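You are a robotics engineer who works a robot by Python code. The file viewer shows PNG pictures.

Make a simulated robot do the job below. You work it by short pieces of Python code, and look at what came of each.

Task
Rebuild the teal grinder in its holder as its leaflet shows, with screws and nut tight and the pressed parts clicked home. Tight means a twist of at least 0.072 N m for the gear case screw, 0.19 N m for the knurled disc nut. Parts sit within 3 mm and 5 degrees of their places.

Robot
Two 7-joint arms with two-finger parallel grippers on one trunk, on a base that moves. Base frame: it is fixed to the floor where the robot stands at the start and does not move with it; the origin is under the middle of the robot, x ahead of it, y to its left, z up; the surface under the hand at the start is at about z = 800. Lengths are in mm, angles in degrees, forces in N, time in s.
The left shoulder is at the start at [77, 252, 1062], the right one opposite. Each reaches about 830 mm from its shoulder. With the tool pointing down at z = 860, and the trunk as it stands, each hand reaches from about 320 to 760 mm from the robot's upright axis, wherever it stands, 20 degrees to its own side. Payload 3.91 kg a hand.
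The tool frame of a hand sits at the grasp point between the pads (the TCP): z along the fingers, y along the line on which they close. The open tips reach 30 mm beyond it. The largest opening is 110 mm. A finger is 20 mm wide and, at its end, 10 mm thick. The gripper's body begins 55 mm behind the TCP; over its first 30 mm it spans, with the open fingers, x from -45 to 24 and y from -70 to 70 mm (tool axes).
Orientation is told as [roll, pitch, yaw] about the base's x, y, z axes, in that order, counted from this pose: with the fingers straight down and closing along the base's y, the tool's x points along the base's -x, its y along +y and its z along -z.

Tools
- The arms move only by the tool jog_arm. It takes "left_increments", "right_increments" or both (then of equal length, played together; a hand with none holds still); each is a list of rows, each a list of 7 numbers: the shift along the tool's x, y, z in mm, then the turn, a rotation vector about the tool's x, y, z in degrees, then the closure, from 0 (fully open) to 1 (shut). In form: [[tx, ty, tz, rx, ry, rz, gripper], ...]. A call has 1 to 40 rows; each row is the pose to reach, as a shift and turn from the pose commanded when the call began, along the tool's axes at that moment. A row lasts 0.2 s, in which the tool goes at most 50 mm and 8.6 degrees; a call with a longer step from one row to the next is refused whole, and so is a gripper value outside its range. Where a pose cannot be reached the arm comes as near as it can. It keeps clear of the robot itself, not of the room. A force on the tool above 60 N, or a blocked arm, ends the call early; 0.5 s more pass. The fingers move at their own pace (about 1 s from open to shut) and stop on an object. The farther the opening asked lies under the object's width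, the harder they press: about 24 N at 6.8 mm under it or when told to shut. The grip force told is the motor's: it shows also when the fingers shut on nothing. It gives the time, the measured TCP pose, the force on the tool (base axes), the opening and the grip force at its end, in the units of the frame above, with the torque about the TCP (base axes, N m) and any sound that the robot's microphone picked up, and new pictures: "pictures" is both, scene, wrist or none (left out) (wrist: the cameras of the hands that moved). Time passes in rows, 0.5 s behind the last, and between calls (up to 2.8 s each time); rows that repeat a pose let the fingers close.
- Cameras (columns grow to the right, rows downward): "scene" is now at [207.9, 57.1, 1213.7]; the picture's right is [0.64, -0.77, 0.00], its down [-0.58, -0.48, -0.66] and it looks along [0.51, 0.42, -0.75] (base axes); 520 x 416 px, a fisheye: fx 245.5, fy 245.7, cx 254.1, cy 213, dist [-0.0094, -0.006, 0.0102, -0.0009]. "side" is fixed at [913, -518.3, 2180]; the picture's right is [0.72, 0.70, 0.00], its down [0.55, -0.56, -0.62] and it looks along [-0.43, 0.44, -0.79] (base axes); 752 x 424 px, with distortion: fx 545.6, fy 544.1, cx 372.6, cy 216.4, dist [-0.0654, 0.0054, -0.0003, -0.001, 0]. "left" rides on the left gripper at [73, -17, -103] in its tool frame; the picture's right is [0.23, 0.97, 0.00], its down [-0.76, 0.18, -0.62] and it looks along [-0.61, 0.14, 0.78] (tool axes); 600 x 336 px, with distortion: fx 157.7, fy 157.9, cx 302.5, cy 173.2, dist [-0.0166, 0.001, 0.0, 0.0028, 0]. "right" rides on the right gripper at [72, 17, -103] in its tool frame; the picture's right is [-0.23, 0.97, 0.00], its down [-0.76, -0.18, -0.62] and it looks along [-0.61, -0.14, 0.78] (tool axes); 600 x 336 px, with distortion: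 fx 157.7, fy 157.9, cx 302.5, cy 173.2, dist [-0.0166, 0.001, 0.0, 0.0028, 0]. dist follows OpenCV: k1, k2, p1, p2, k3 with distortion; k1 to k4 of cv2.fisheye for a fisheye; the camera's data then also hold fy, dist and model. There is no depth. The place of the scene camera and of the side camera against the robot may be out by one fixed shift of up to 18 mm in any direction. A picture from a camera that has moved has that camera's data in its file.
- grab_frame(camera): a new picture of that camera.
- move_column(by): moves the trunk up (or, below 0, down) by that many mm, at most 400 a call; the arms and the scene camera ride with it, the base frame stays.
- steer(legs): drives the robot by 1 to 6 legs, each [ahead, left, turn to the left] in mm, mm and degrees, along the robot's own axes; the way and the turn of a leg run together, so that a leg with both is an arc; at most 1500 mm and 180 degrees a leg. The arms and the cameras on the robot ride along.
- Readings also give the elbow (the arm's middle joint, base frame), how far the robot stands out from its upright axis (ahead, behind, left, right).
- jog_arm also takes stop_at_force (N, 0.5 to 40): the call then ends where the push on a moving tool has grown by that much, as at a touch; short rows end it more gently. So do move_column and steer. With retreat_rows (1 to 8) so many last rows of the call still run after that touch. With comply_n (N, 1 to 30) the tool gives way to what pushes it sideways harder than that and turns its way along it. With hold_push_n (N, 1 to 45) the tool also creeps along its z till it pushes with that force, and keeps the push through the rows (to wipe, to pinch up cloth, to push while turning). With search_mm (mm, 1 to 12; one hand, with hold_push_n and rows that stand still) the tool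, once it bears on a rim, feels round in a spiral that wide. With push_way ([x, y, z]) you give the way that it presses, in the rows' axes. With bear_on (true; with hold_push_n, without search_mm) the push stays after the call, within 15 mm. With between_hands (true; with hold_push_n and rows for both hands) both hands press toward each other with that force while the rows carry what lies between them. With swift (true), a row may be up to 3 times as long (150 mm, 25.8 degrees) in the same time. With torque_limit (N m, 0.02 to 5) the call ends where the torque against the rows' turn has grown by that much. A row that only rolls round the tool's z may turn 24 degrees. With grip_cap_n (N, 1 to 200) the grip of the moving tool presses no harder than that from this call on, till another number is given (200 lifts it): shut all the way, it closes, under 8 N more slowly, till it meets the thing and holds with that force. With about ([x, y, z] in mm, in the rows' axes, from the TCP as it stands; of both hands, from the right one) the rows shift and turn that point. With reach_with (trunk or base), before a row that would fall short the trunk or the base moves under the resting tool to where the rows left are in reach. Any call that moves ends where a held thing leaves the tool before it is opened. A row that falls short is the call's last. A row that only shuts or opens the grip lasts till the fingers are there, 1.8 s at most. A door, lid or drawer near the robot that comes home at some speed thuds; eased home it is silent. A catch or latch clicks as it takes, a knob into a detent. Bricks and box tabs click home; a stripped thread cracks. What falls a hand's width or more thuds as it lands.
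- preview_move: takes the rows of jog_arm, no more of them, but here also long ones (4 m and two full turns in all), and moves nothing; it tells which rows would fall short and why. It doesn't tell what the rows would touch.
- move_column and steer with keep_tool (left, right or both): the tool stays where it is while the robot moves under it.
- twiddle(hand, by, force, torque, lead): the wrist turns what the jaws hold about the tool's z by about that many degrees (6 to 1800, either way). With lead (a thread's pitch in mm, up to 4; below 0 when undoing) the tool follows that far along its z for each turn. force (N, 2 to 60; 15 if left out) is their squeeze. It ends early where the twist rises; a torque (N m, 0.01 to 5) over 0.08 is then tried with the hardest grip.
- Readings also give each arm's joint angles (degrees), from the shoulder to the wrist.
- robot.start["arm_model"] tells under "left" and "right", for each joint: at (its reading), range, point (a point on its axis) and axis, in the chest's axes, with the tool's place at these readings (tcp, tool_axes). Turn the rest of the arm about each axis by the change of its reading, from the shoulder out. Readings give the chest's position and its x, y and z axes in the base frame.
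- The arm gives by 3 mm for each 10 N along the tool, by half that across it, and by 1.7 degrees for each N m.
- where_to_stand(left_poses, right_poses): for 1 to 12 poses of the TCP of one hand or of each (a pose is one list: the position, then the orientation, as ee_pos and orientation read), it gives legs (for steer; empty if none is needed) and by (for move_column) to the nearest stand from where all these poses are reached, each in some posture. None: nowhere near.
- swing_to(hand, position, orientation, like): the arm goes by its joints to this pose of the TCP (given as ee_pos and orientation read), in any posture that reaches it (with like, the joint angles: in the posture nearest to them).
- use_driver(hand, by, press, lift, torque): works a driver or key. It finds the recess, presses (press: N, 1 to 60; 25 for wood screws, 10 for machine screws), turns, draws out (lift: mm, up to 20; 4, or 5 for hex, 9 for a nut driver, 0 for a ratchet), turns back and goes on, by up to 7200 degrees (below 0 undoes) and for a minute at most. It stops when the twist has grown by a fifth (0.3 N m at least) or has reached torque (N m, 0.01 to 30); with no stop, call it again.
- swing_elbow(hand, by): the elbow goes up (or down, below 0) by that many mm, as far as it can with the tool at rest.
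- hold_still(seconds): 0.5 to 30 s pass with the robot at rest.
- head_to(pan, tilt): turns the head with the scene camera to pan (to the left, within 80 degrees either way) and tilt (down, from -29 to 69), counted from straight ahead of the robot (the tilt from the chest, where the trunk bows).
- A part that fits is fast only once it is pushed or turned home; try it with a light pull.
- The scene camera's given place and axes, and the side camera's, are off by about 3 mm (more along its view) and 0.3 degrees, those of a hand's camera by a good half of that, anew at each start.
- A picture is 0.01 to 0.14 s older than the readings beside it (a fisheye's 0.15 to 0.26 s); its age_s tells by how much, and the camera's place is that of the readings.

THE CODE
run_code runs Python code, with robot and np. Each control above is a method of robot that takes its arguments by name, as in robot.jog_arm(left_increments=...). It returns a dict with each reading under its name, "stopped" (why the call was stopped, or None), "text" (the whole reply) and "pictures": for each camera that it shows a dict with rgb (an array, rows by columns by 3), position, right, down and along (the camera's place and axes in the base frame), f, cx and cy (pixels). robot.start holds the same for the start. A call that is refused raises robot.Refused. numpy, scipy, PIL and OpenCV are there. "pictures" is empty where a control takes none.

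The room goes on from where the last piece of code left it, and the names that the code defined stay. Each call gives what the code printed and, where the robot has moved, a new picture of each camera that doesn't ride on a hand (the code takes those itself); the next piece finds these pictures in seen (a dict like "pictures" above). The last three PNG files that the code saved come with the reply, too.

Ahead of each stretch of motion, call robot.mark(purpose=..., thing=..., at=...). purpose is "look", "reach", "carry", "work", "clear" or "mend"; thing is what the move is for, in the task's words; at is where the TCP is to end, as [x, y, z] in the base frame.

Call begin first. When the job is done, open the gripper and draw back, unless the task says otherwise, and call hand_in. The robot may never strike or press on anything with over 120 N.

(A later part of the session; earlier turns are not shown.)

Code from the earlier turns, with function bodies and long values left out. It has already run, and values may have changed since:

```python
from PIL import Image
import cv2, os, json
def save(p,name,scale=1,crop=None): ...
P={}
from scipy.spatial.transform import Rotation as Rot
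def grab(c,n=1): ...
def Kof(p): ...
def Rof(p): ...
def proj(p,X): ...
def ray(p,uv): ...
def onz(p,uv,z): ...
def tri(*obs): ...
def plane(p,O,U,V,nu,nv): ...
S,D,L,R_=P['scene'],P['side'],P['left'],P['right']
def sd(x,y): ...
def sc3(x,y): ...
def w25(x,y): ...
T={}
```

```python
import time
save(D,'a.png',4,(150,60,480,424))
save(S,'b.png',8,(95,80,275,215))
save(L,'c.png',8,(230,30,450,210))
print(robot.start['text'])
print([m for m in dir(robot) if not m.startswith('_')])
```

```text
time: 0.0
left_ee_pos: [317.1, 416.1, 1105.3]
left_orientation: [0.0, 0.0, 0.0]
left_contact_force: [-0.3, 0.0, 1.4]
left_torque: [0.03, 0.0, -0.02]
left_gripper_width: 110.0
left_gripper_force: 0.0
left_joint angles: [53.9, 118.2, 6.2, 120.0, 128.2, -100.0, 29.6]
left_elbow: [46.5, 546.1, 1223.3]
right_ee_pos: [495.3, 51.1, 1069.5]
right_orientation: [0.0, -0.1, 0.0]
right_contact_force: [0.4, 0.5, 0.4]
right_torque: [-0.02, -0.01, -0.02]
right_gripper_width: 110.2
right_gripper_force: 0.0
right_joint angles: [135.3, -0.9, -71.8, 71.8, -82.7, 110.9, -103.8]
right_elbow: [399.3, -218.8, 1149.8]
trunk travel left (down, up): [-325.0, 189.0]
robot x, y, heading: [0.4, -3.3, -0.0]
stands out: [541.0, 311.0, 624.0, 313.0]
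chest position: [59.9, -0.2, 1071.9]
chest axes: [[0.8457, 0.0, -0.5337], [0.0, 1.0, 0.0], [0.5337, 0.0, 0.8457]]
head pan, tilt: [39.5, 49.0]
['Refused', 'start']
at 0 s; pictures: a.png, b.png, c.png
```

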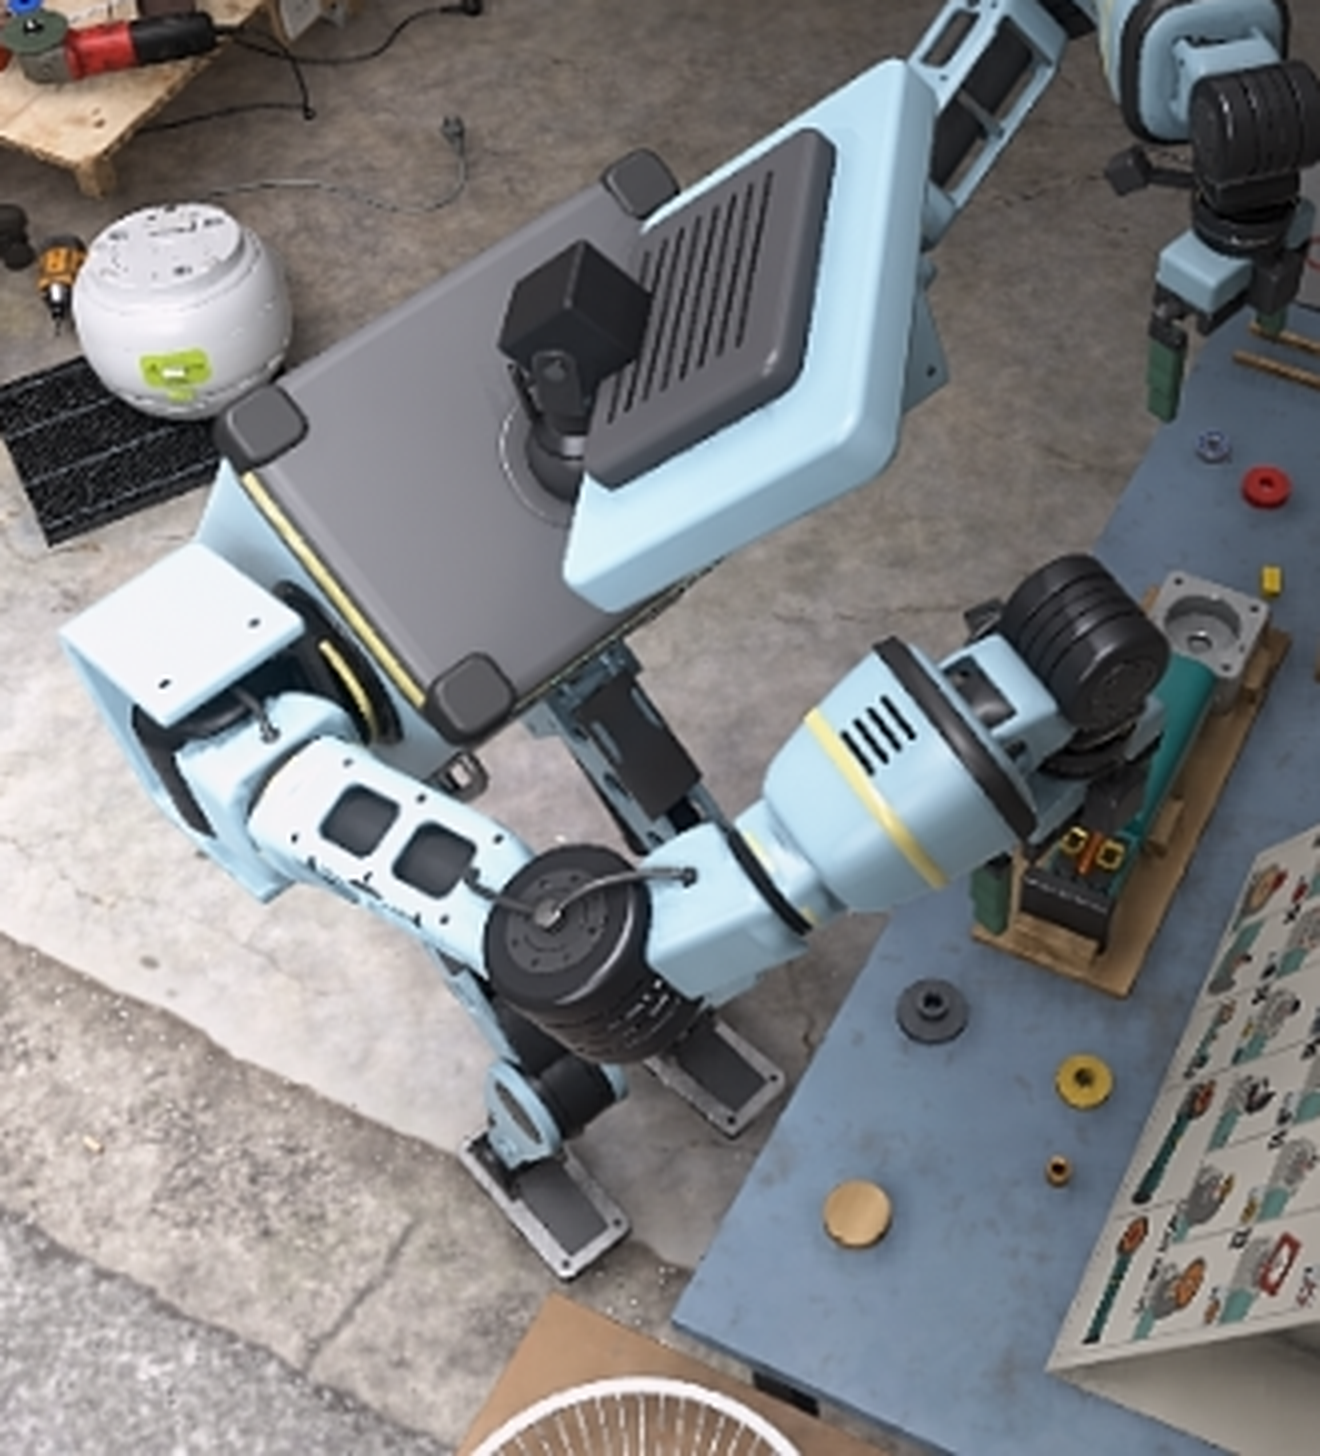

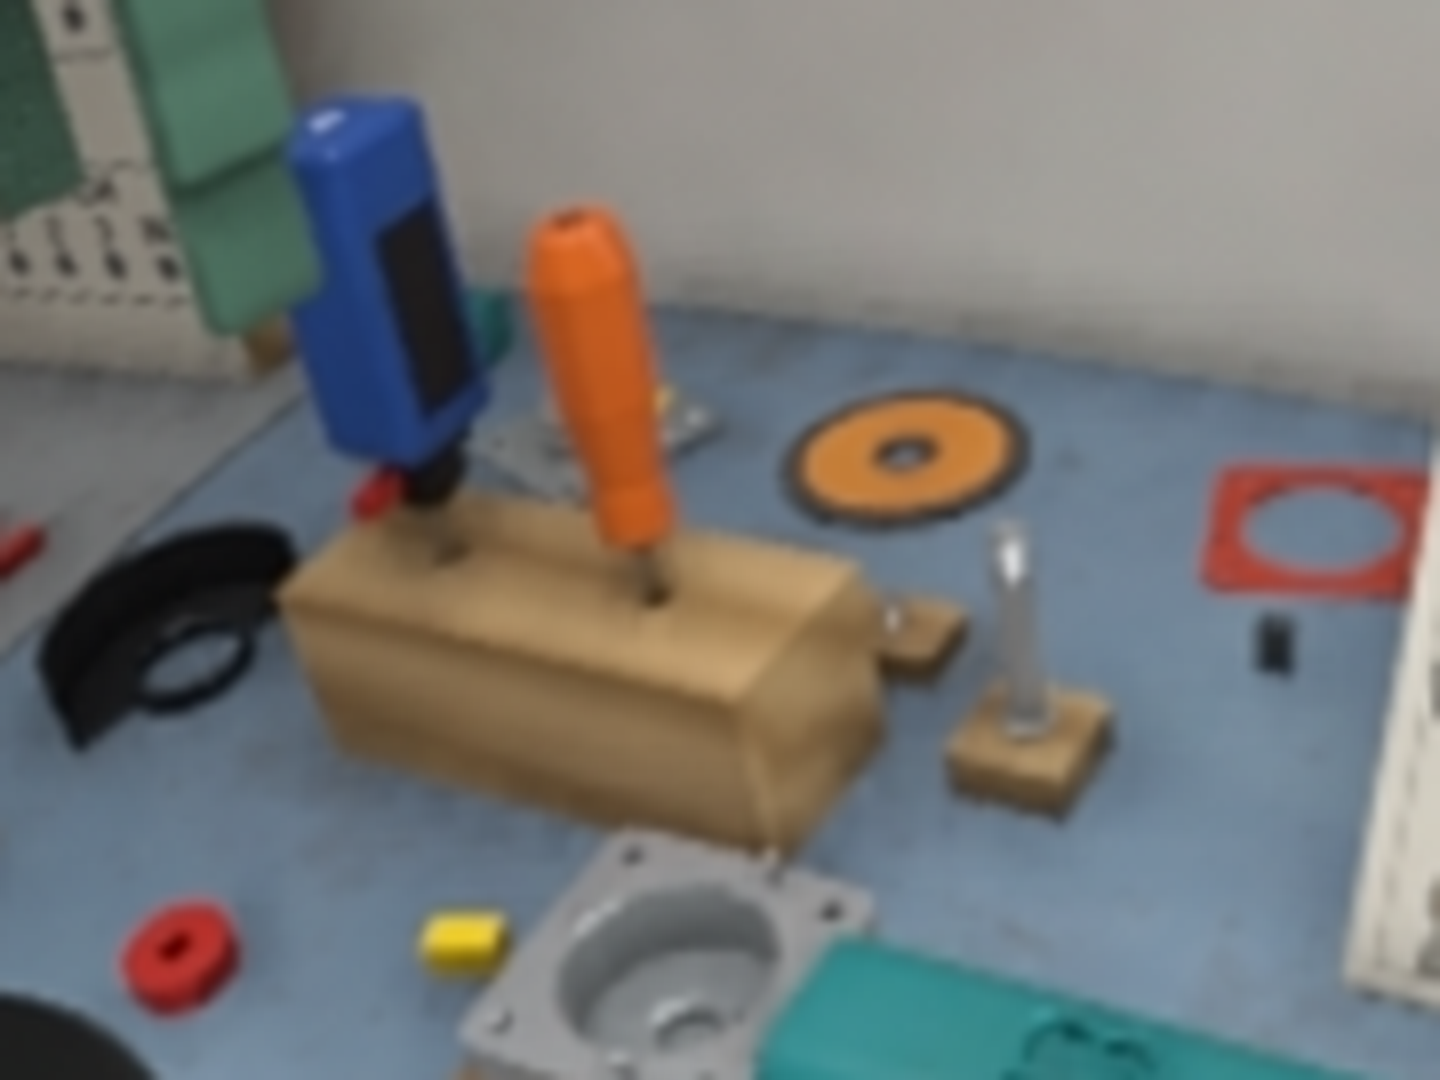

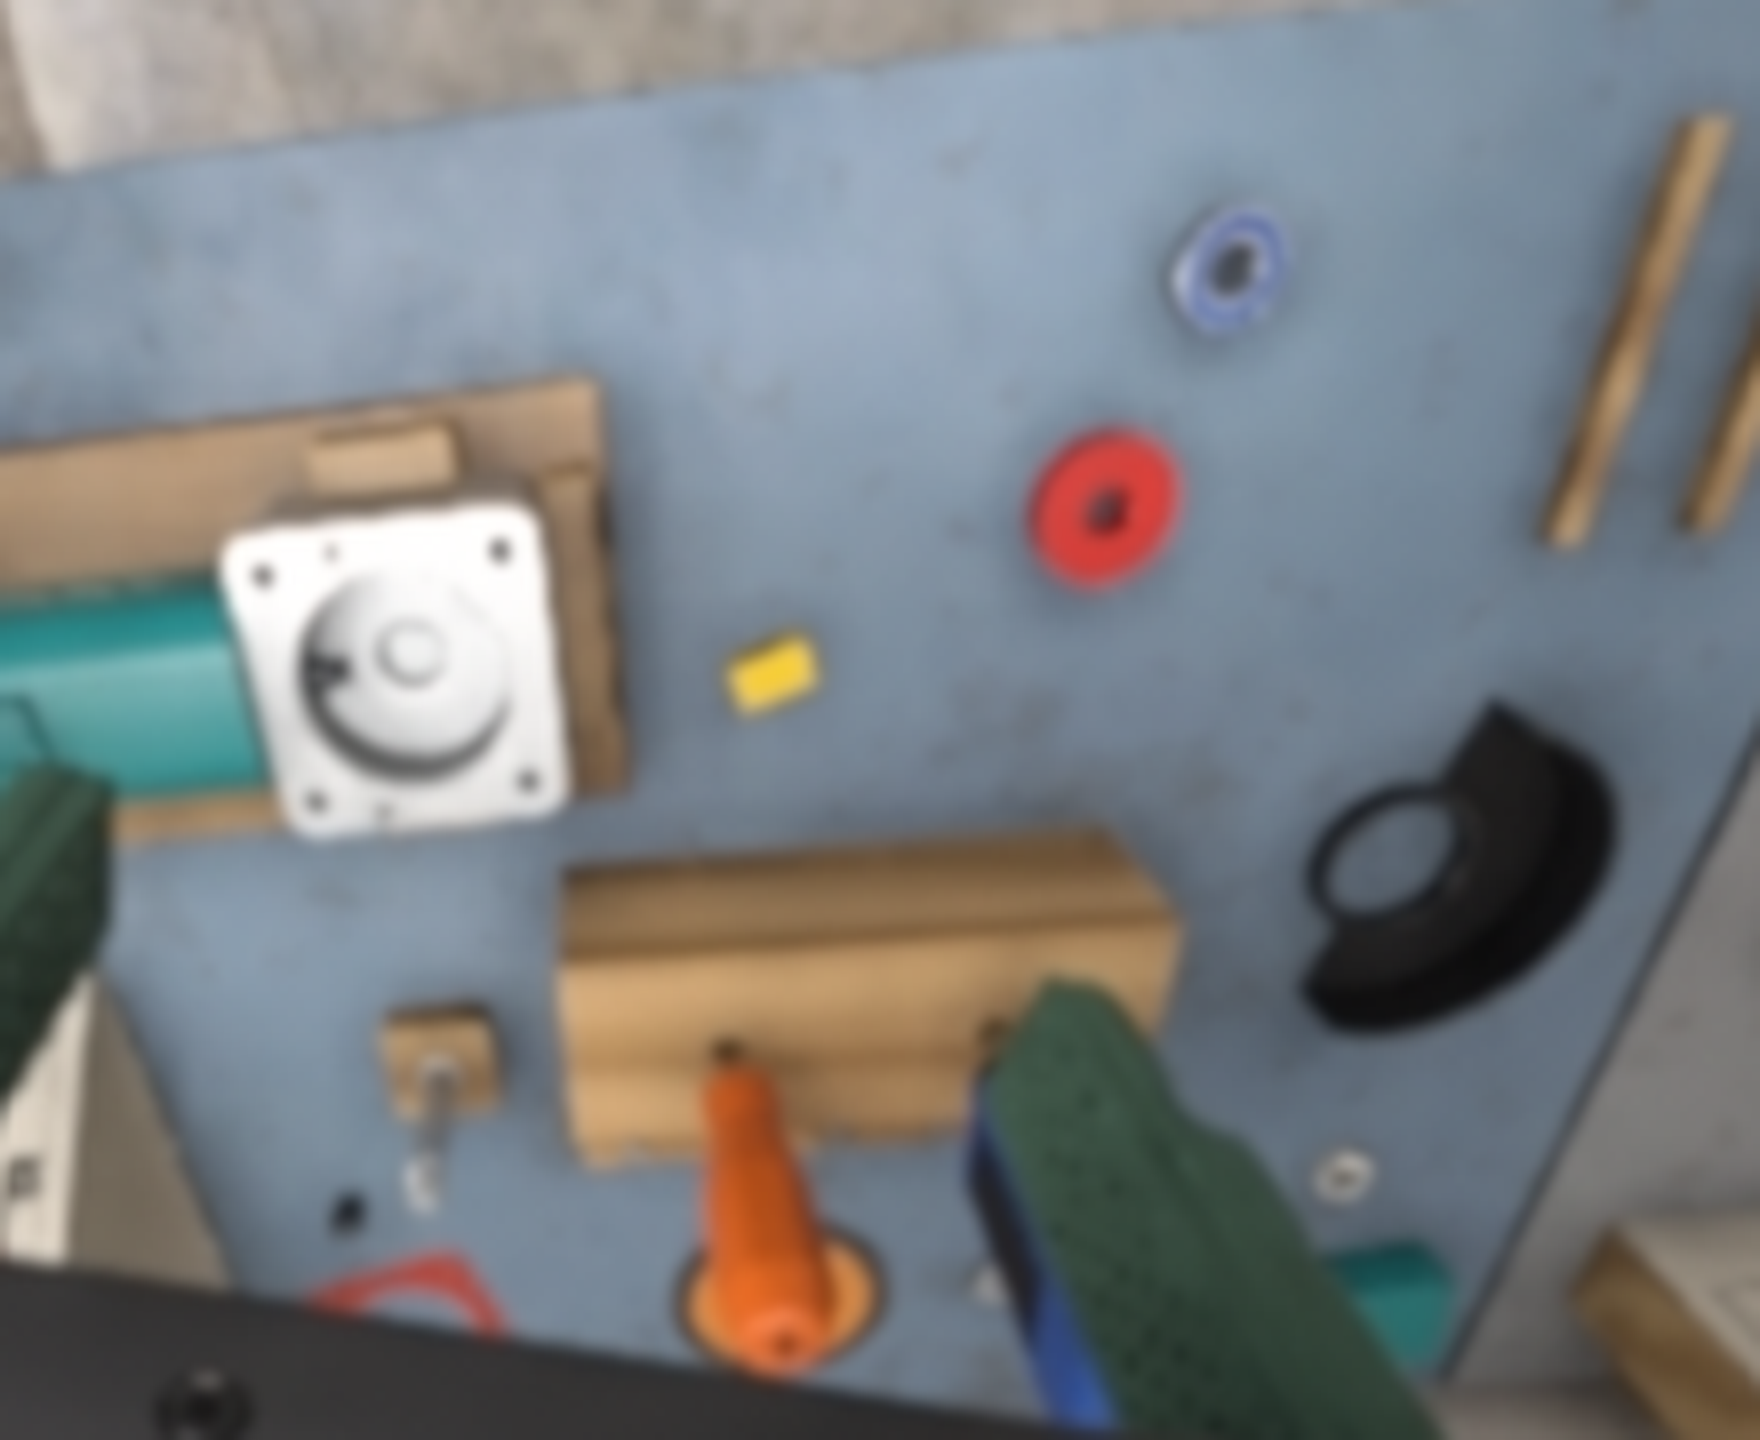

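```python
def grab(c,n=1):
    ps=[robot.grab_frame(camera=c)['pictures'][c] for i in range(n)]
    p=dict(ps[-1]); p['fl']=np.mean([q['rgb'].astype(np.float32) for q in ps],0); p['rgb']=p['fl'].round().astype(np.uint8)
    p['sd']=np.std([q['rgb'].astype(np.float32) for q in ps],0).mean()
    return p
def deconv(fl,sig,nsr):
    pad=16
    a=np.pad(fl,((pad,pad),(pad,pad),(0,0)),mode='reflect')
    fy=np.fft.fftfreq(a.shape[0])[:,None];fx=np.fft.fftfreq(a.shape[1])[None]
    H=np.exp(-2*np.pi**2*sig**2*(fx**2+fy**2)); G=H*(1+nsr)/(H*H+nsr)
    o=np.real(np.fft.ifft2(np.fft.fft2(a,axes=(0,1))*G[...,None],axes=(0,1)))
    return o[pad:-pad,pad:-pad].clip(0,255)
t=time.time()
for c in P: P[c]=grab(c,30); print(c,P[c]['sd'],time.time()-t)
ims=[]
for sig,nsr in [(0.8,0.002),(1.1,0.002)]:
    ims.append(np.array(Image.fromarray(deconv(P['right']['fl'],sig,nsr).astype(np.uint8)).crop((330,60,530,190)).resize((1200,780),Image.LANCZOS).rotate(180)))
Image.fromarray(np.vstack(ims)).save('a.png')
ims=[]
for sig,nsr in [(0.8,0.002),(1.1,0.002)]:
    ims.append(np.array(Image.fromarray(deconv(P['left']['fl'],sig,nsr).astype(np.uint8)).crop((240,50,440,180)).resize((1200,780),Image.LANCZOS).rotate(180)))
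Image.fromarray(np.vstack(ims)).save('b.png')
save(deconv(P['scene']['fl'],0.55,0.003).astype(np.uint8),'c.png',7,(255,55,475,255))
```

```text
scene 0.7227523 14.243099212646484
side 0.7459805 28.6913959980011
left 5.1070867 39.855769634246826
right 6.306575 50.7194504737854
at 0 s; pictures: a.png, b.png, c.png
```

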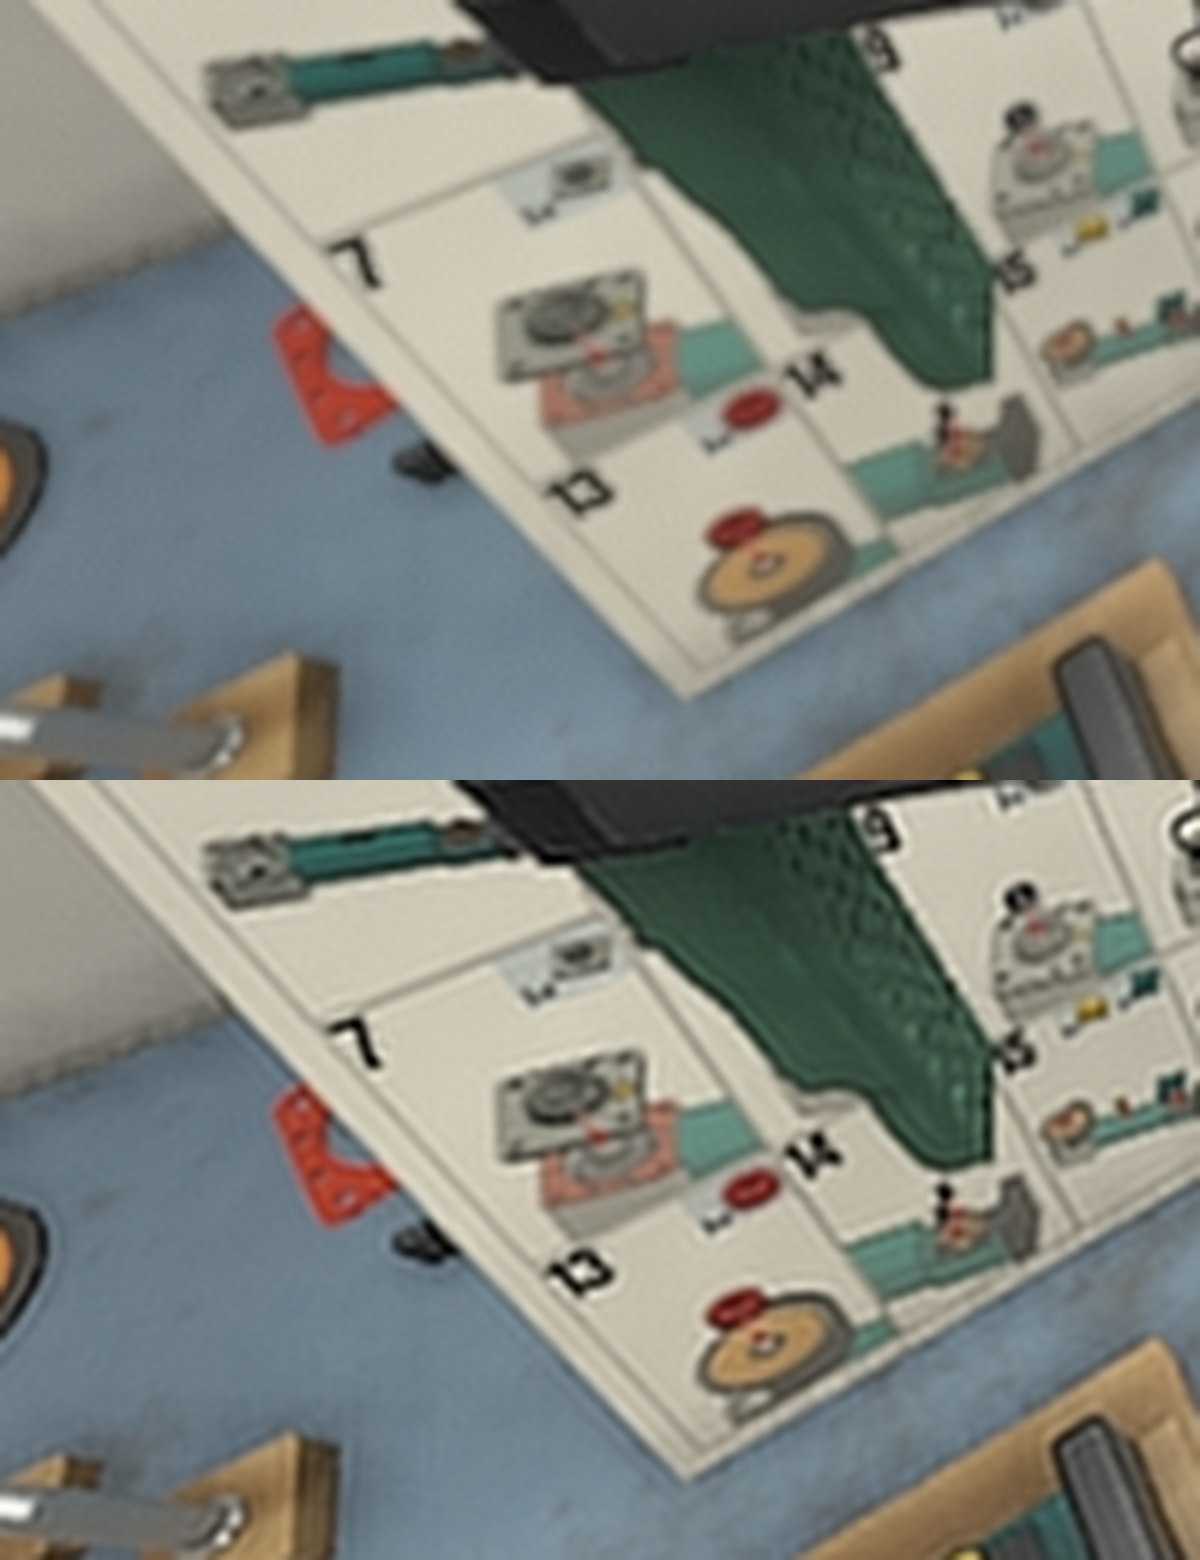

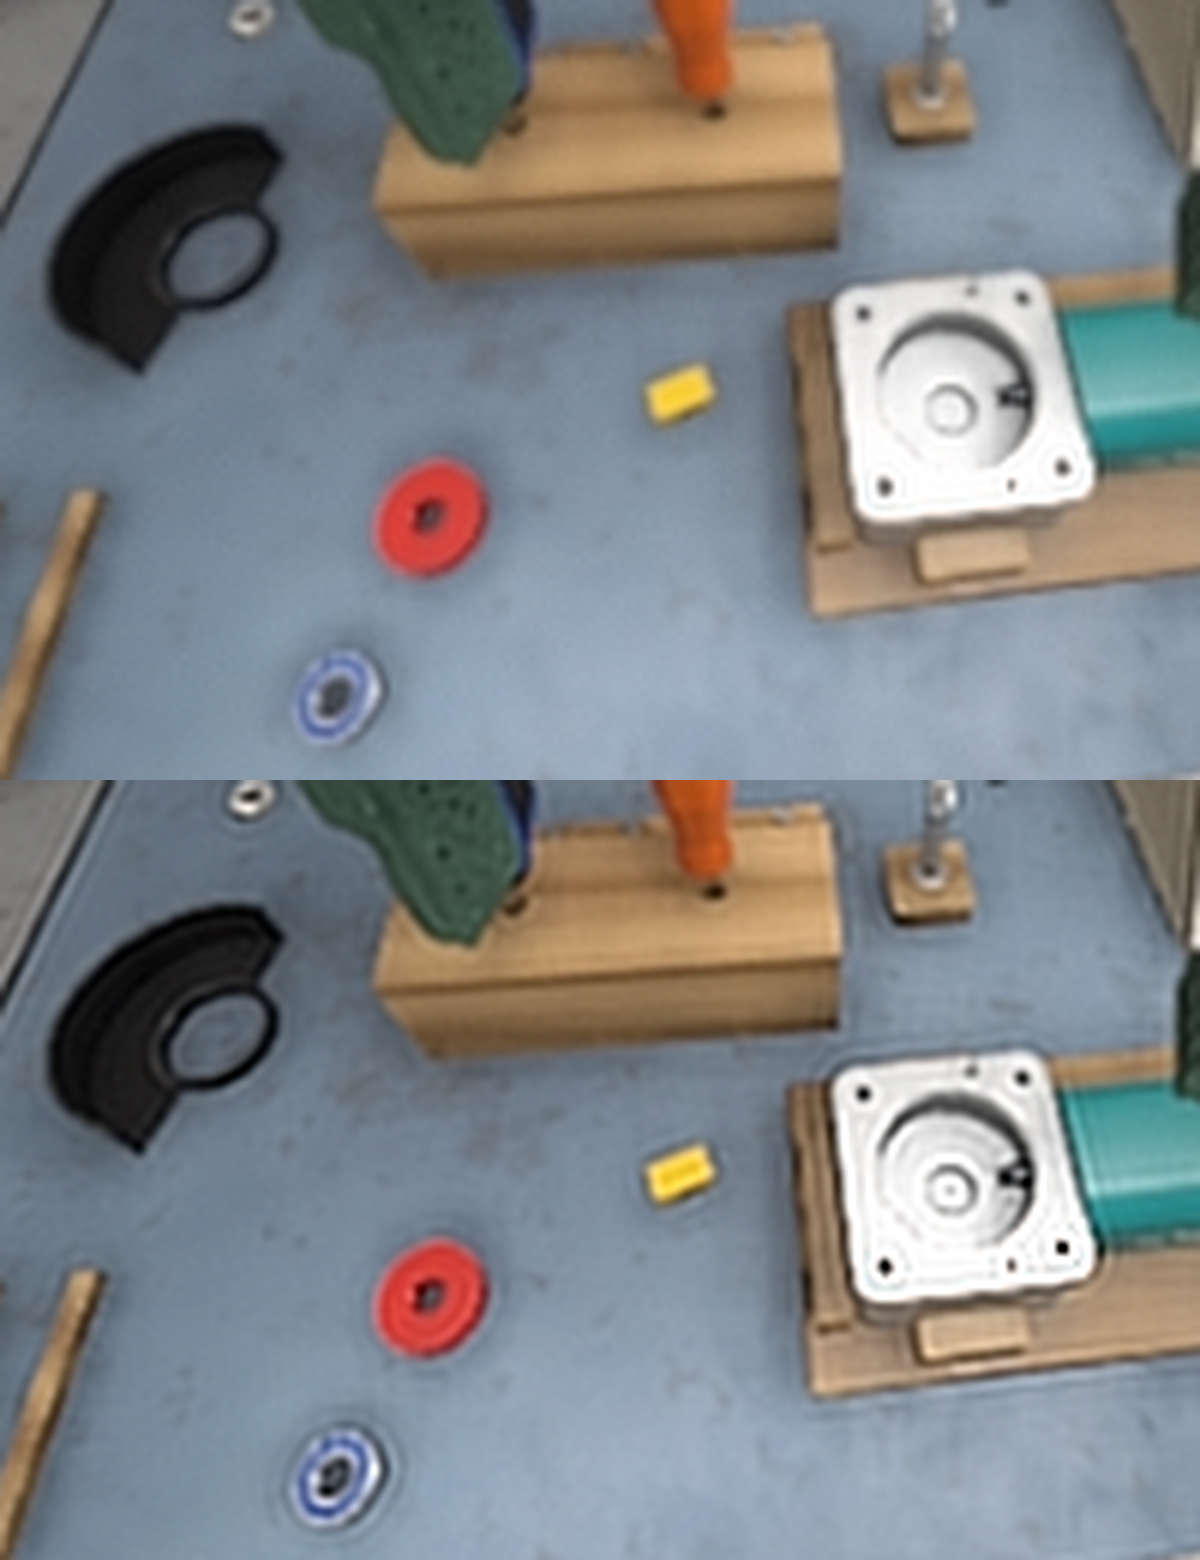

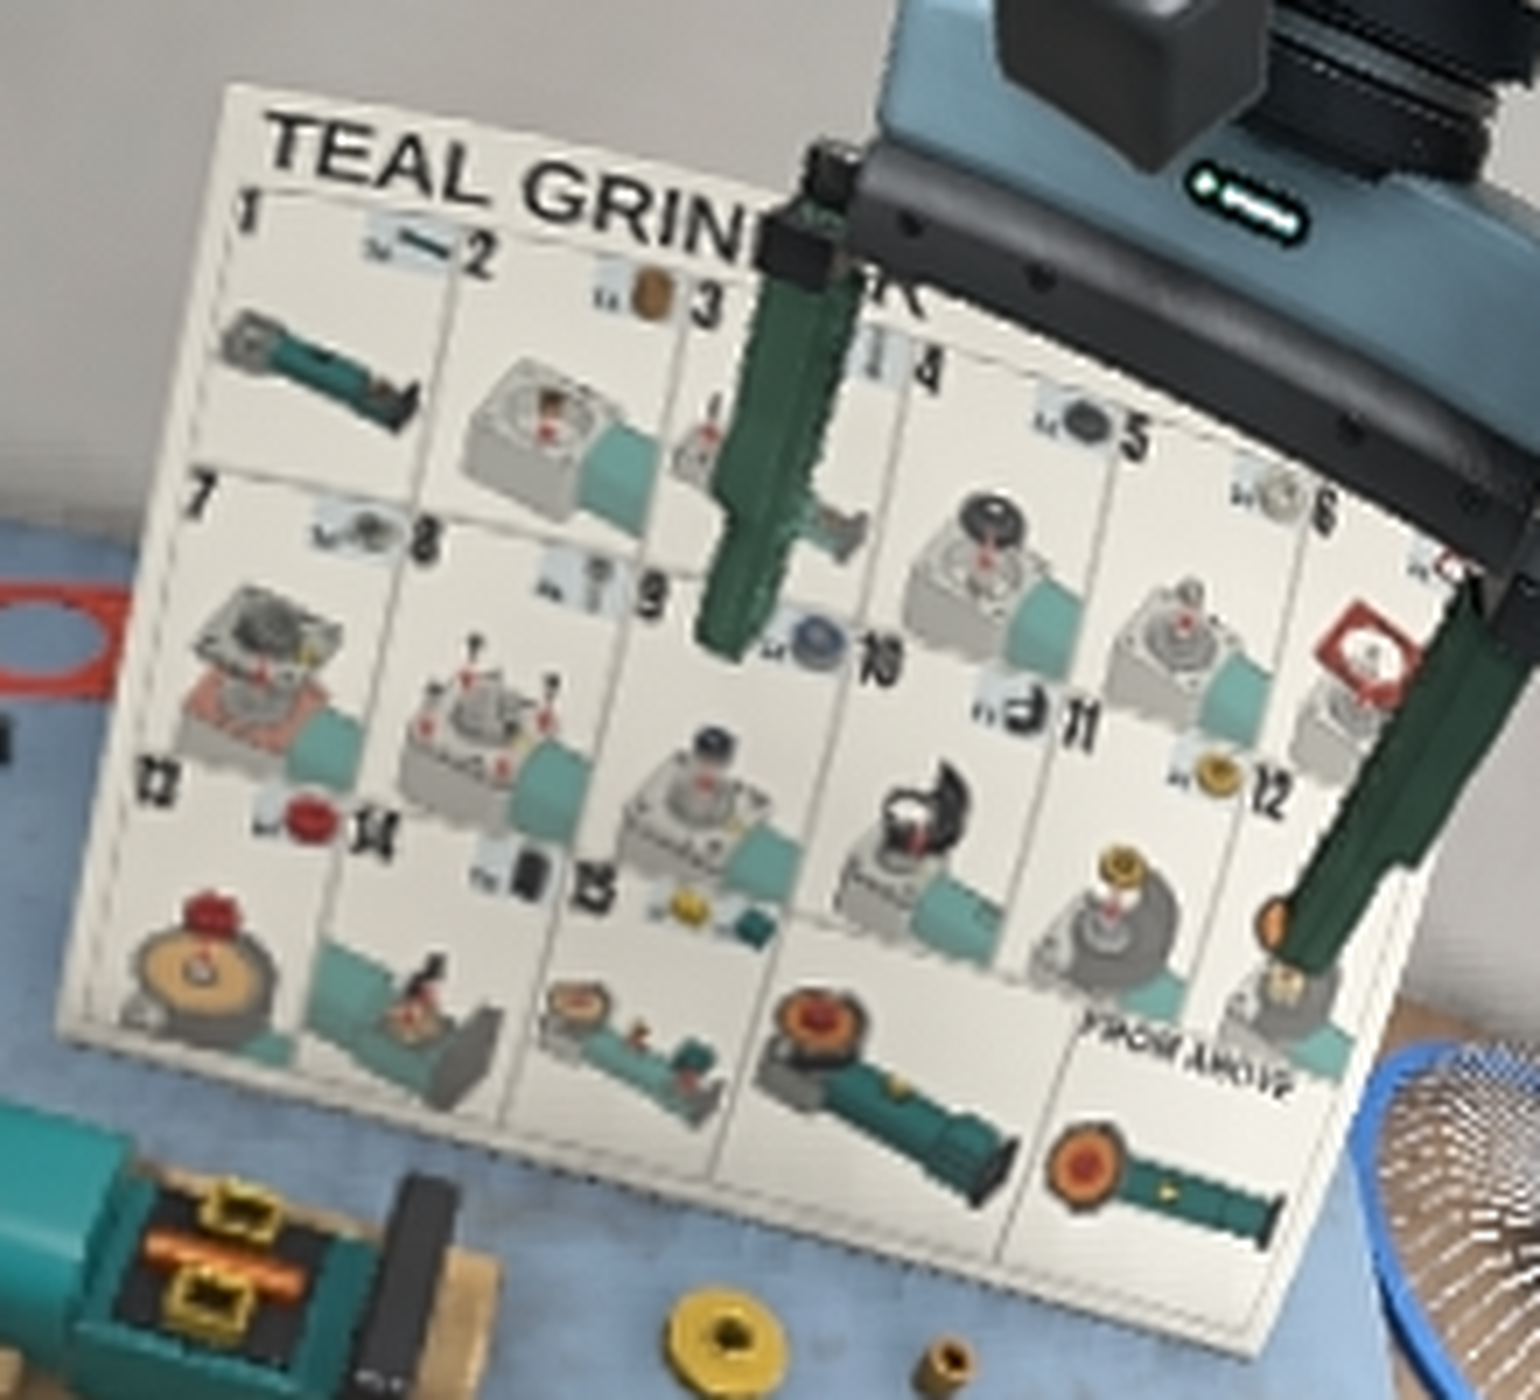

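```python
AM=robot.start['arm_model']; st=dict(robot.start)
R0=np.diag([-1.,1,-1])
TH=np.radians(19.0); U=np.array([np.cos(TH),np.sin(TH),0]); V=np.array([-np.sin(TH),np.cos(TH),0]); Z=np.array([0,0,1.])
def B(u,v,z): return u*U+v*V+z*Z
def uvz(X): X=np.asarray(X,float); return np.stack([X@U,X@V,X@Z],-1).round(1)
def ori2R(o): return Rot.from_euler('xyz',o,degrees=True).as_matrix()@R0
def R2ori(R): return Rot.from_matrix(R@R0).as_euler('xyz',degrees=True)
def RT(yaw=0,pitch=0,roll=0):  # bench-relative yaw; pitch<0 points fingers forward
    return ori2R([roll,pitch,yaw+19.0])
def pose(h,s=None):
    s=s or st; return np.array(s[h+'_ee_pos'],float),ori2R(s[h+'_orientation'])
def chest(s=None):
    s=s or st; return np.array(s['chest position'],float),np.array(s['chest axes'],float).T
def fk(h,q,ch):
    m=AM[h];Rm=np.eye(3);t=np.zeros(3);pts=[];axs=[]
    for i in range(7):
        p=np.array(m['point'][i]);a=np.array(m['axis'][i]);a=a/np.linalg.norm(a)
        pw=Rm@p+t;aw=Rm@a;pts.append(pw);axs.append(aw)
        Ri=Rot.from_rotvec(aw*np.radians(q[i]-m['at'][i])).as_matrix()
        Rm=Ri@Rm;t=Ri@(t-pw)+pw
    c,C=ch
    return C@(Rm@np.array(m['tcp'])+t)+c, C@Rm@np.array(m['tool_axes']).T, np.array(pts)@C.T+c, np.array(axs)@C.T
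for h in ['left','right']:
    p,Rr,pts,axs=fk(h,st[h+'_joint angles'],chest()); print(p,R2ori(Rr),uvz(pts))
def ik(h,p,Rt,q0,ch,it=60):
    q=np.array(q0,float);rg=np.array(AM[h]['range'])
    for i in range(it):
        pp,Rr,pts,axs=fk(h,q,ch)
        e=np.r_[p-pp,200*Rot.from_matrix(Rt@Rr.T).as_rotvec()]
        if np.linalg.norm(e)<0.3: break
        J=np.vstack([np.cross(axs,pp-pts).T,200*axs.T])
        act=np.ones(7)
        for k in range(2):
            Ja=J*act; dq=np.degrees(Ja.T@np.linalg.solve(Ja@Ja.T+100*np.eye(6),e))
            act*=~(((q<=rg[:,0]+1.01)&(dq<0))|((q>=rg[:,1]-1.01)&(dq>0)))
        dq*=min(1,15/max(np.abs(dq).max(),1e-9)); q=np.clip(q+dq,rg[:,0]+1,rg[:,1]-1)
    return q,np.linalg.norm(e)
def ps(p,R): return [float(x) for x in np.r_[p,R2ori(R)].round(1)]
r=robot.where_to_stand(left_poses=[ps(B(471,237,900),RT()),ps(B(811,625,840),RT()),ps(B(792,173,840),RT(-20)),ps(B(827,90,840),RT(-30)),ps(B(408,453,840),RT())],right_poses=[ps(B(535,-198,840),RT()),ps(B(471,237,900),RT(20))]);print(r)
r=robot.preview_move(right_increments=[[0,0,100,0,0,0,0]]);print(r)
```

```text
[ 317.52867653  416.48371021 1102.95140421] [-0.07771629 -0.01706652  0.08653978] [[ 131.8  146.9 1061.2]
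 [ 154.6  213.1 1061.2]
 [ 166.8  302.  1105.1]
 [ 220.   499.1 1221.1]
 [ 299.6  444.7 1256.5]
 [ 435.8  290.6 1292.9]
 [ 435.9  290.5 1238. ]]
[ 495.98593218   51.58751021 1068.48854534] [-0.04495165 -0.09224815 -0.07807472] [[  13.3 -197.3 1061.2]
 [  -9.5 -263.5 1061.2]
 [  83.  -293.6 1083.7]
 [ 305.6 -336.3 1145.4]
 [ 379.7 -276.4 1184.1]
 [ 485.4 -112.4 1258.4]
 [ 485.5 -112.5 1203.5]]
{'stopped': None, 'text': 'legs: None\nby: None', 'legs': None, 'by': None, 'pictures': {}}
{'stopped': None, 'text': 'every row is in reach', 'every row is in reach': '', 'pictures': {}}
at 0 s; pictures: scene, side
```

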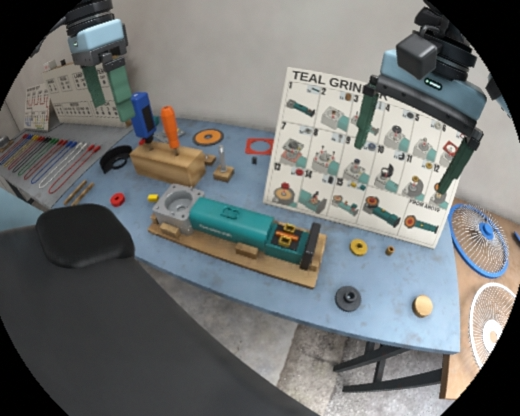

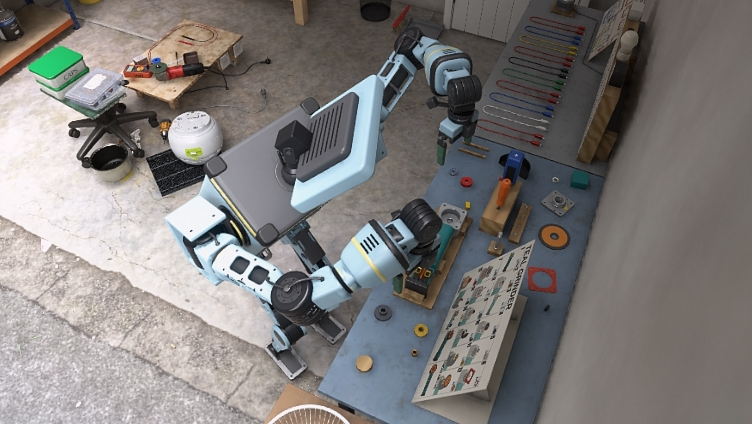

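```python
def whatif(stand,h,p,R):
    u,v,hd=stand; a=np.radians(hd); Rz=Rot.from_euler('z',a).as_matrix()
    x0,y0,h0=st['robot x, y, heading']; Rc=Rot.from_euler('z',h0,degrees=True).as_matrix()
    pp=Rc@Rz.T@(p-B(u,v,0))+np.array([x0,y0,0]); RR=Rc@Rz.T@R
    r=robot.where_to_stand(**{h+'_poses':[ps(pp,RR)]})
    return r['legs'],r['by']
tests={'L case':('left',B(471,237,880),RT()),'L case-45':('left',B(471,237,880),RT(-45)),'L case-90':('left',B(471,237,880),RT(-90)),'L case hi':('left',B(471,237,1080),RT()),'R case':('right',B(471,237,880),RT(30)),'R case90':('right',B(471,237,880),RT(90)),
'bush':('right',B(535,-198,840),RT()),'cap':('left',B(811,625,840),RT()),'gasket':('left',B(792,173,835),RT(-20)),'brush2':('left',B(827,90,840),RT(-30)),'bearing':('left',B(408,453,840),RT()),'screw':('left',B(680,330,1040),RT()),'holders':('left',B(471,-10,900),RT(-45))}
for stand in [(150,220,19),(180,260,19)]:
    print(stand)
    for k,(h,p,R) in tests.items():
        t=time.time();print('  ',k,whatif(stand,h,p,R),round(time.time()-t,1))
```

```text
(150, 220, 19)
   L case ([], 0.0) 0.3
   L case-45 ([], 0.0) 0.3
   L case-90 ([], 0.0) 0.3
   L case hi ([], 100.0) 0.3
   R case ([], 0.0) 0.3
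   R case90 ([], 0.0) 0.3
   bush ([], 0.0) 0.3
   cap ([[75.0, 75.0, 0.0]], 0.0) 0.5
   gasket ([[75.0, -150.0, 0.0]], 0.0) 0.4
   brush2 ([[75.0, -150.0, 0.0], [0.0, 0.0, -15.0]], 0.0) 0.3
   bearing ([[-75.0, 0.0, 0.0]], 0.0) 0.3
   screw ([[0.0, -75.0, 0.0]], 0.0) 0.3
   holders ([[0.0, -75.0, 0.0]], 100.0) 0.3
(180, 260, 19)
   L case ([], 0.0) 0.3
   L case-45 ([], 0.0) 0.4
   L case-90 ([], 0.0) 0.4
   L case hi ([], 100.0) 0.4
   R case ([], 0.0) 0.3
   R case90 ([], 0.0) 0.3
   bush ([], 0.0) 0.3
   cap ([[75.0, 0.0, 0.0]], 0.0) 0.4
   gasket ([[150.0, 0.0, 0.0]], 0.0) 0.4
   brush2 ([[75.0, -150.0, 0.0], [0.0, 0.0, -15.0]], 0.0) 0.4
   bearing ([[-75.0, 75.0, 0.0]], 0.0) 0.3
   screw ([[0.0, -75.0, 0.0]], 0.0) 0.3
   holders ([[0.0, -150.0, 0.0]], 0.0) 0.3
at 0 s; pictures: scene, side
```

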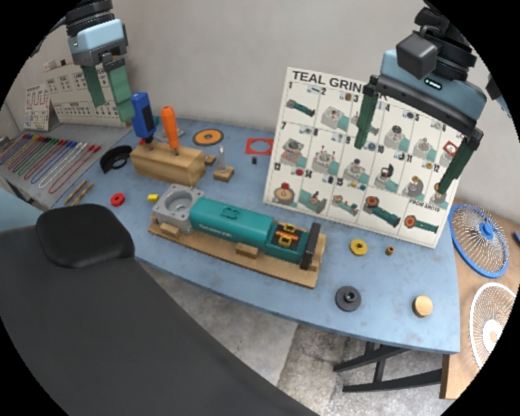

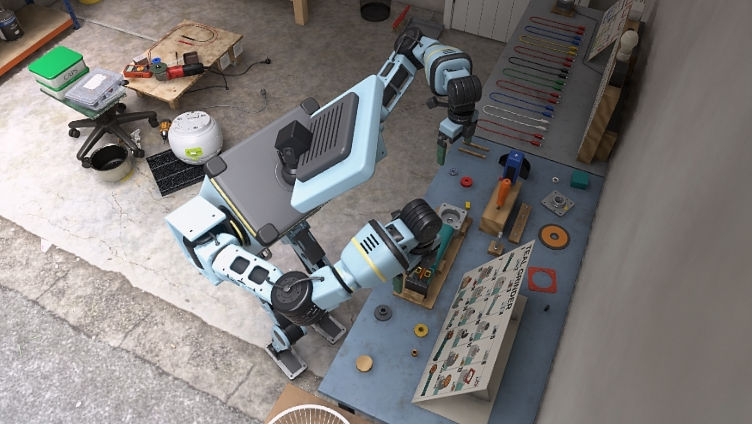

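```python
from scipy.spatial.transform import Slerp
from scipy.ndimage import gaussian_filter1d
G={'left':0.0,'right':0.0}
LOG=[]
def upd(r):
    global st
    for k,v in r.items():
        if k not in('pictures',): st[k]=v
    LOG.append({k:v for k,v in r.items() if k!='pictures'})
    return r
def show(r,h,full=False):
    p,Rr=pose(h); o=R2ori(Rr); o[2]-=19
    print(f"t={st['time']} stopped={r.get('stopped')} {h}: uvz={uvz(p)} rpy(bench)={o.round(1)} F={uvz(st[h+'_contact_force'])} T={st[h+'_torque']} w={st[h+'_gripper_width']} gf={st[h+'_gripper_force']} q={st[h+'_joint angles']} elbow={uvz(st[h+'_elbow'])}")
    known=('time','left_','right_','trunk travel','robot x','stands out','chest ','head pan')
    for l in r['text'].split('\n'):
        if full or not l.startswith(known): print('   |',l)
def g_of(w): return float(np.clip(1-w/110,0,1))
def mkpath(p0,Ra,g0,wps,v=42,w=7.0,blend=1.0,nrows=None):
    pts=[(p0,Ra,g0)]
    for wp in wps:
        pts.append((np.array(wp[0],float),wp[1] if len(wp)>1 and wp[1] is not None else pts[-1][1],wp[2] if len(wp)>2 and wp[2] is not None else pts[-1][2]))
    s=[0]
    for a,b in zip(pts,pts[1:]):
        s.append(s[-1]+max(np.linalg.norm(b[0]-a[0])/v,np.degrees(Rot.from_matrix(b[1]@a[1].T).magnitude())/w,abs(b[2]-a[2])/0.25,0.02))
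    s=np.array(s);Ttot=s[-1]
    ss=np.linspace(0,Ttot,801)
    Pp=np.stack([np.interp(ss,s,[q[0][i] for q in pts]) for i in range(3)],1)
    Gg=np.interp(ss,s,[q[2] for q in pts])
    Q=Slerp(s,Rot.from_matrix(np.array([q[1] for q in pts])))(np.clip(ss,0,Ttot)).as_quat()
    for i in range(1,len(Q)):
        if Q[i]@Q[i-1]<0: Q[i]*=-1
    A=np.c_[Pp,Q]
    if len(pts)>2 and blend>0:
        sg=min(0.45*blend/Ttot*800,190); ext=np.vstack([2*A[0]-A[:0:-1],A,2*A[-1]-A[-2::-1]])
        A=gaussian_filter1d(ext,sg,axis=0,mode='nearest')[800:1601]
    n=nrows or int(np.ceil(Ttot+min(2.0,max(Ttot,1.0))))
    ramp=min(2.0,n/2); tt=np.linspace(0,n,2001); vel=np.minimum(1,np.minimum(tt,n-tt)/ramp); pos=np.cumsum(vel);pos/=pos[-1]
    idx=np.round(np.interp(np.arange(1,n+1),tt,pos)*800).astype(int); idx[-1]=800
    return [(A[i,:3],Rot.from_quat(A[i,3:]).as_matrix(),float(Gg[i])) for i in idx]
def torows(p0,Ra,path):
    return [[float(x) for x in np.r_[Ra.T@(p-p0),np.degrees(Rot.from_matrix(Ra.T@Rr).as_rotvec()),np.clip(g,0,1)]] for p,Rr,g in path]
def plan(h,wps,hold=0,**k):
    p0,Ra=pose(h); path=mkpath(p0,Ra,G[h],wps,**k); path+= [path[-1]]*hold
    return torows(p0,Ra,path),path
def prev(h,wps,**k):
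    rows,_=plan(h,wps,**k); return robot.preview_move(**{h+'_increments':rows})['text']
def go(h,wps,v=42,w=7.0,blend=1.0,hold=0,nrows=None,check=True,**kw):
    rows,path=plan(h,wps,v=v,w=w,blend=blend,hold=hold,nrows=nrows)
    if check:
        t=robot.preview_move(**{h+'_increments':rows})['text']
        if not t.startswith('every row is in reach'): raise Exception('PREVIEW: '+t)
    r=upd(robot.jog_arm(**{h+'_increments':rows},**kw)); G[h]=rows[-1][6]
    show(r,h); print('    err',uvz(pose(h)[0]-path[-1][0]),np.degrees(Rot.from_matrix(pose(h)[1]@path[-1][1].T).as_rotvec()).round(2),len(rows),'rows')
    return r
def mark(purpose,thing,at): robot.mark(purpose=purpose,thing=thing,at=[float(x) for x in np.round(at,1)])
PH={}
def shot(c,name=None,n=12):
    p=grab(c,n if c in('left','right') else 3)
    p['raw']=p['rgb']
    if c in('left','right'):
        p['rgb']=deconv(p['fl'],0.92,0.006).astype(np.uint8); p['tool']=pose(c)
    p['cam']=c
    if name: PH[name]=p
    return p
def top(p,u,v,z,half=60,res=0.12,name='a.png',grid=10,marks=(),ret=False,gain=1.0,gamma=1.0):
    n=int(2*half/res)
    im=plane(p,B(u+half,v+half,z),-V*res,-U*res,n,n)
    im=(255*((im/255.)**gamma)*gain).clip(0,255).astype(np.uint8).copy()
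    if grid:
        for a in range(int(np.ceil((u-half)/grid))*grid,int(u+half)+1,grid):
            y=int(round((u+half-a)/res)); cv2.putText(im,str(a),(2,y+4),0,0.45,(255,255,0),1)
            for b in range(int(np.ceil((v-half)/grid))*grid,int(v+half)+1,grid):
                x=int(round((v+half-b)/res)); cv2.drawMarker(im,(x,y),(255,0,255),0,5,1)
        for b in range(int(np.ceil((v-half)/grid))*grid,int(v+half)+1,grid):
            x=int(round((v+half-b)/res)); cv2.putText(im,str(b),(x-14,14),0,0.45,(255,255,0),1)
    for m in marks:
        c=(int(round((v+half-m[1])/res*16)),int(round((u+half-m[0])/res*16)))
        cv2.circle(im,c,int(m[2]/res*16),(0,255,0),1,cv2.LINE_AA,4)
    if ret: return im
    Image.fromarray(im).save(name)
for c in P: 
    P[c]['cam']=c
    if c in('left','right'): P[c]['rgb']=deconv(P[c]['fl'],0.92,0.004).astype(np.uint8); P[c]['tool']=pose(c)
    PH[c+'0']=P[c]
for k,v in T.items(): print(k,uvz(v[0]))
tgt=B(527,-193,905)
mark('reach','bronze bush',tgt)
r=go('right',[(tgt,RT(-10,-12),g_of(44))])
p=shot('right','r1'); save(np.rot90(p['rgb'],2),'a.png',2.6)
p=shot('scene','s1'); save(p,'b.png',6,(255,55,475,255))
```

```text
leafTL [ 725.2  102.  1072.5]
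leafBL [573.3  96.6 815.8]
leafBR [ 580.  -318.6  812.6]
leafTR [ 732.3 -314.2 1063.8]
flange [ 526.4 -123.2  815.1]
bush [ 536.4 -192.7  820.5]
gear [ 410.5 -117.8  824.9]
puck [ 428.8 -277.5  817.7]
nut [457.  438.5 826.7]
slider [494.5 346.  825.4]
bearing [403.9 456.4 831.4]
washer [728.9 584.  808.4]
disc [783.6 352.  811.4]
gasket [790.6 180.2 814.4]
brush [788.6 175.8 738.6]
spindle_top [628.7 222.  895.8]
orange_top [ 595.   327.  1005.2]
blue_top [ 597.1  405.2 1040.2]
hole_a [438.9 272.8 874.7]
hole_b [499.3 271.8 875.6]
hole_c [500.8 209.7 874.7]
hole_d [436.4 211.3 875.8]
t=1.9 stopped=None right: uvz=[ 528.4 -191.9  903.7] rpy(bench)=[ -0.1 -11.9 -10. ] F=[0.2 0.2 0.8] T=[0.02, -0.03, -0.03] w=44.0 gf=0.0 q=[125.7, 13.8, -89.5, 87.5, -97.7, 86.4, -115.1] elbow=[ 286.4 -419.4 1082.2]
   | right joints allow a turn about the tool's z of: [300.0, -50.0]
    err [ 1.4  1.1 -1.3] [-0.11  0.08 -0.02] 7 rows
at 2 s; pictures: scene, side, a.png, b.png
```

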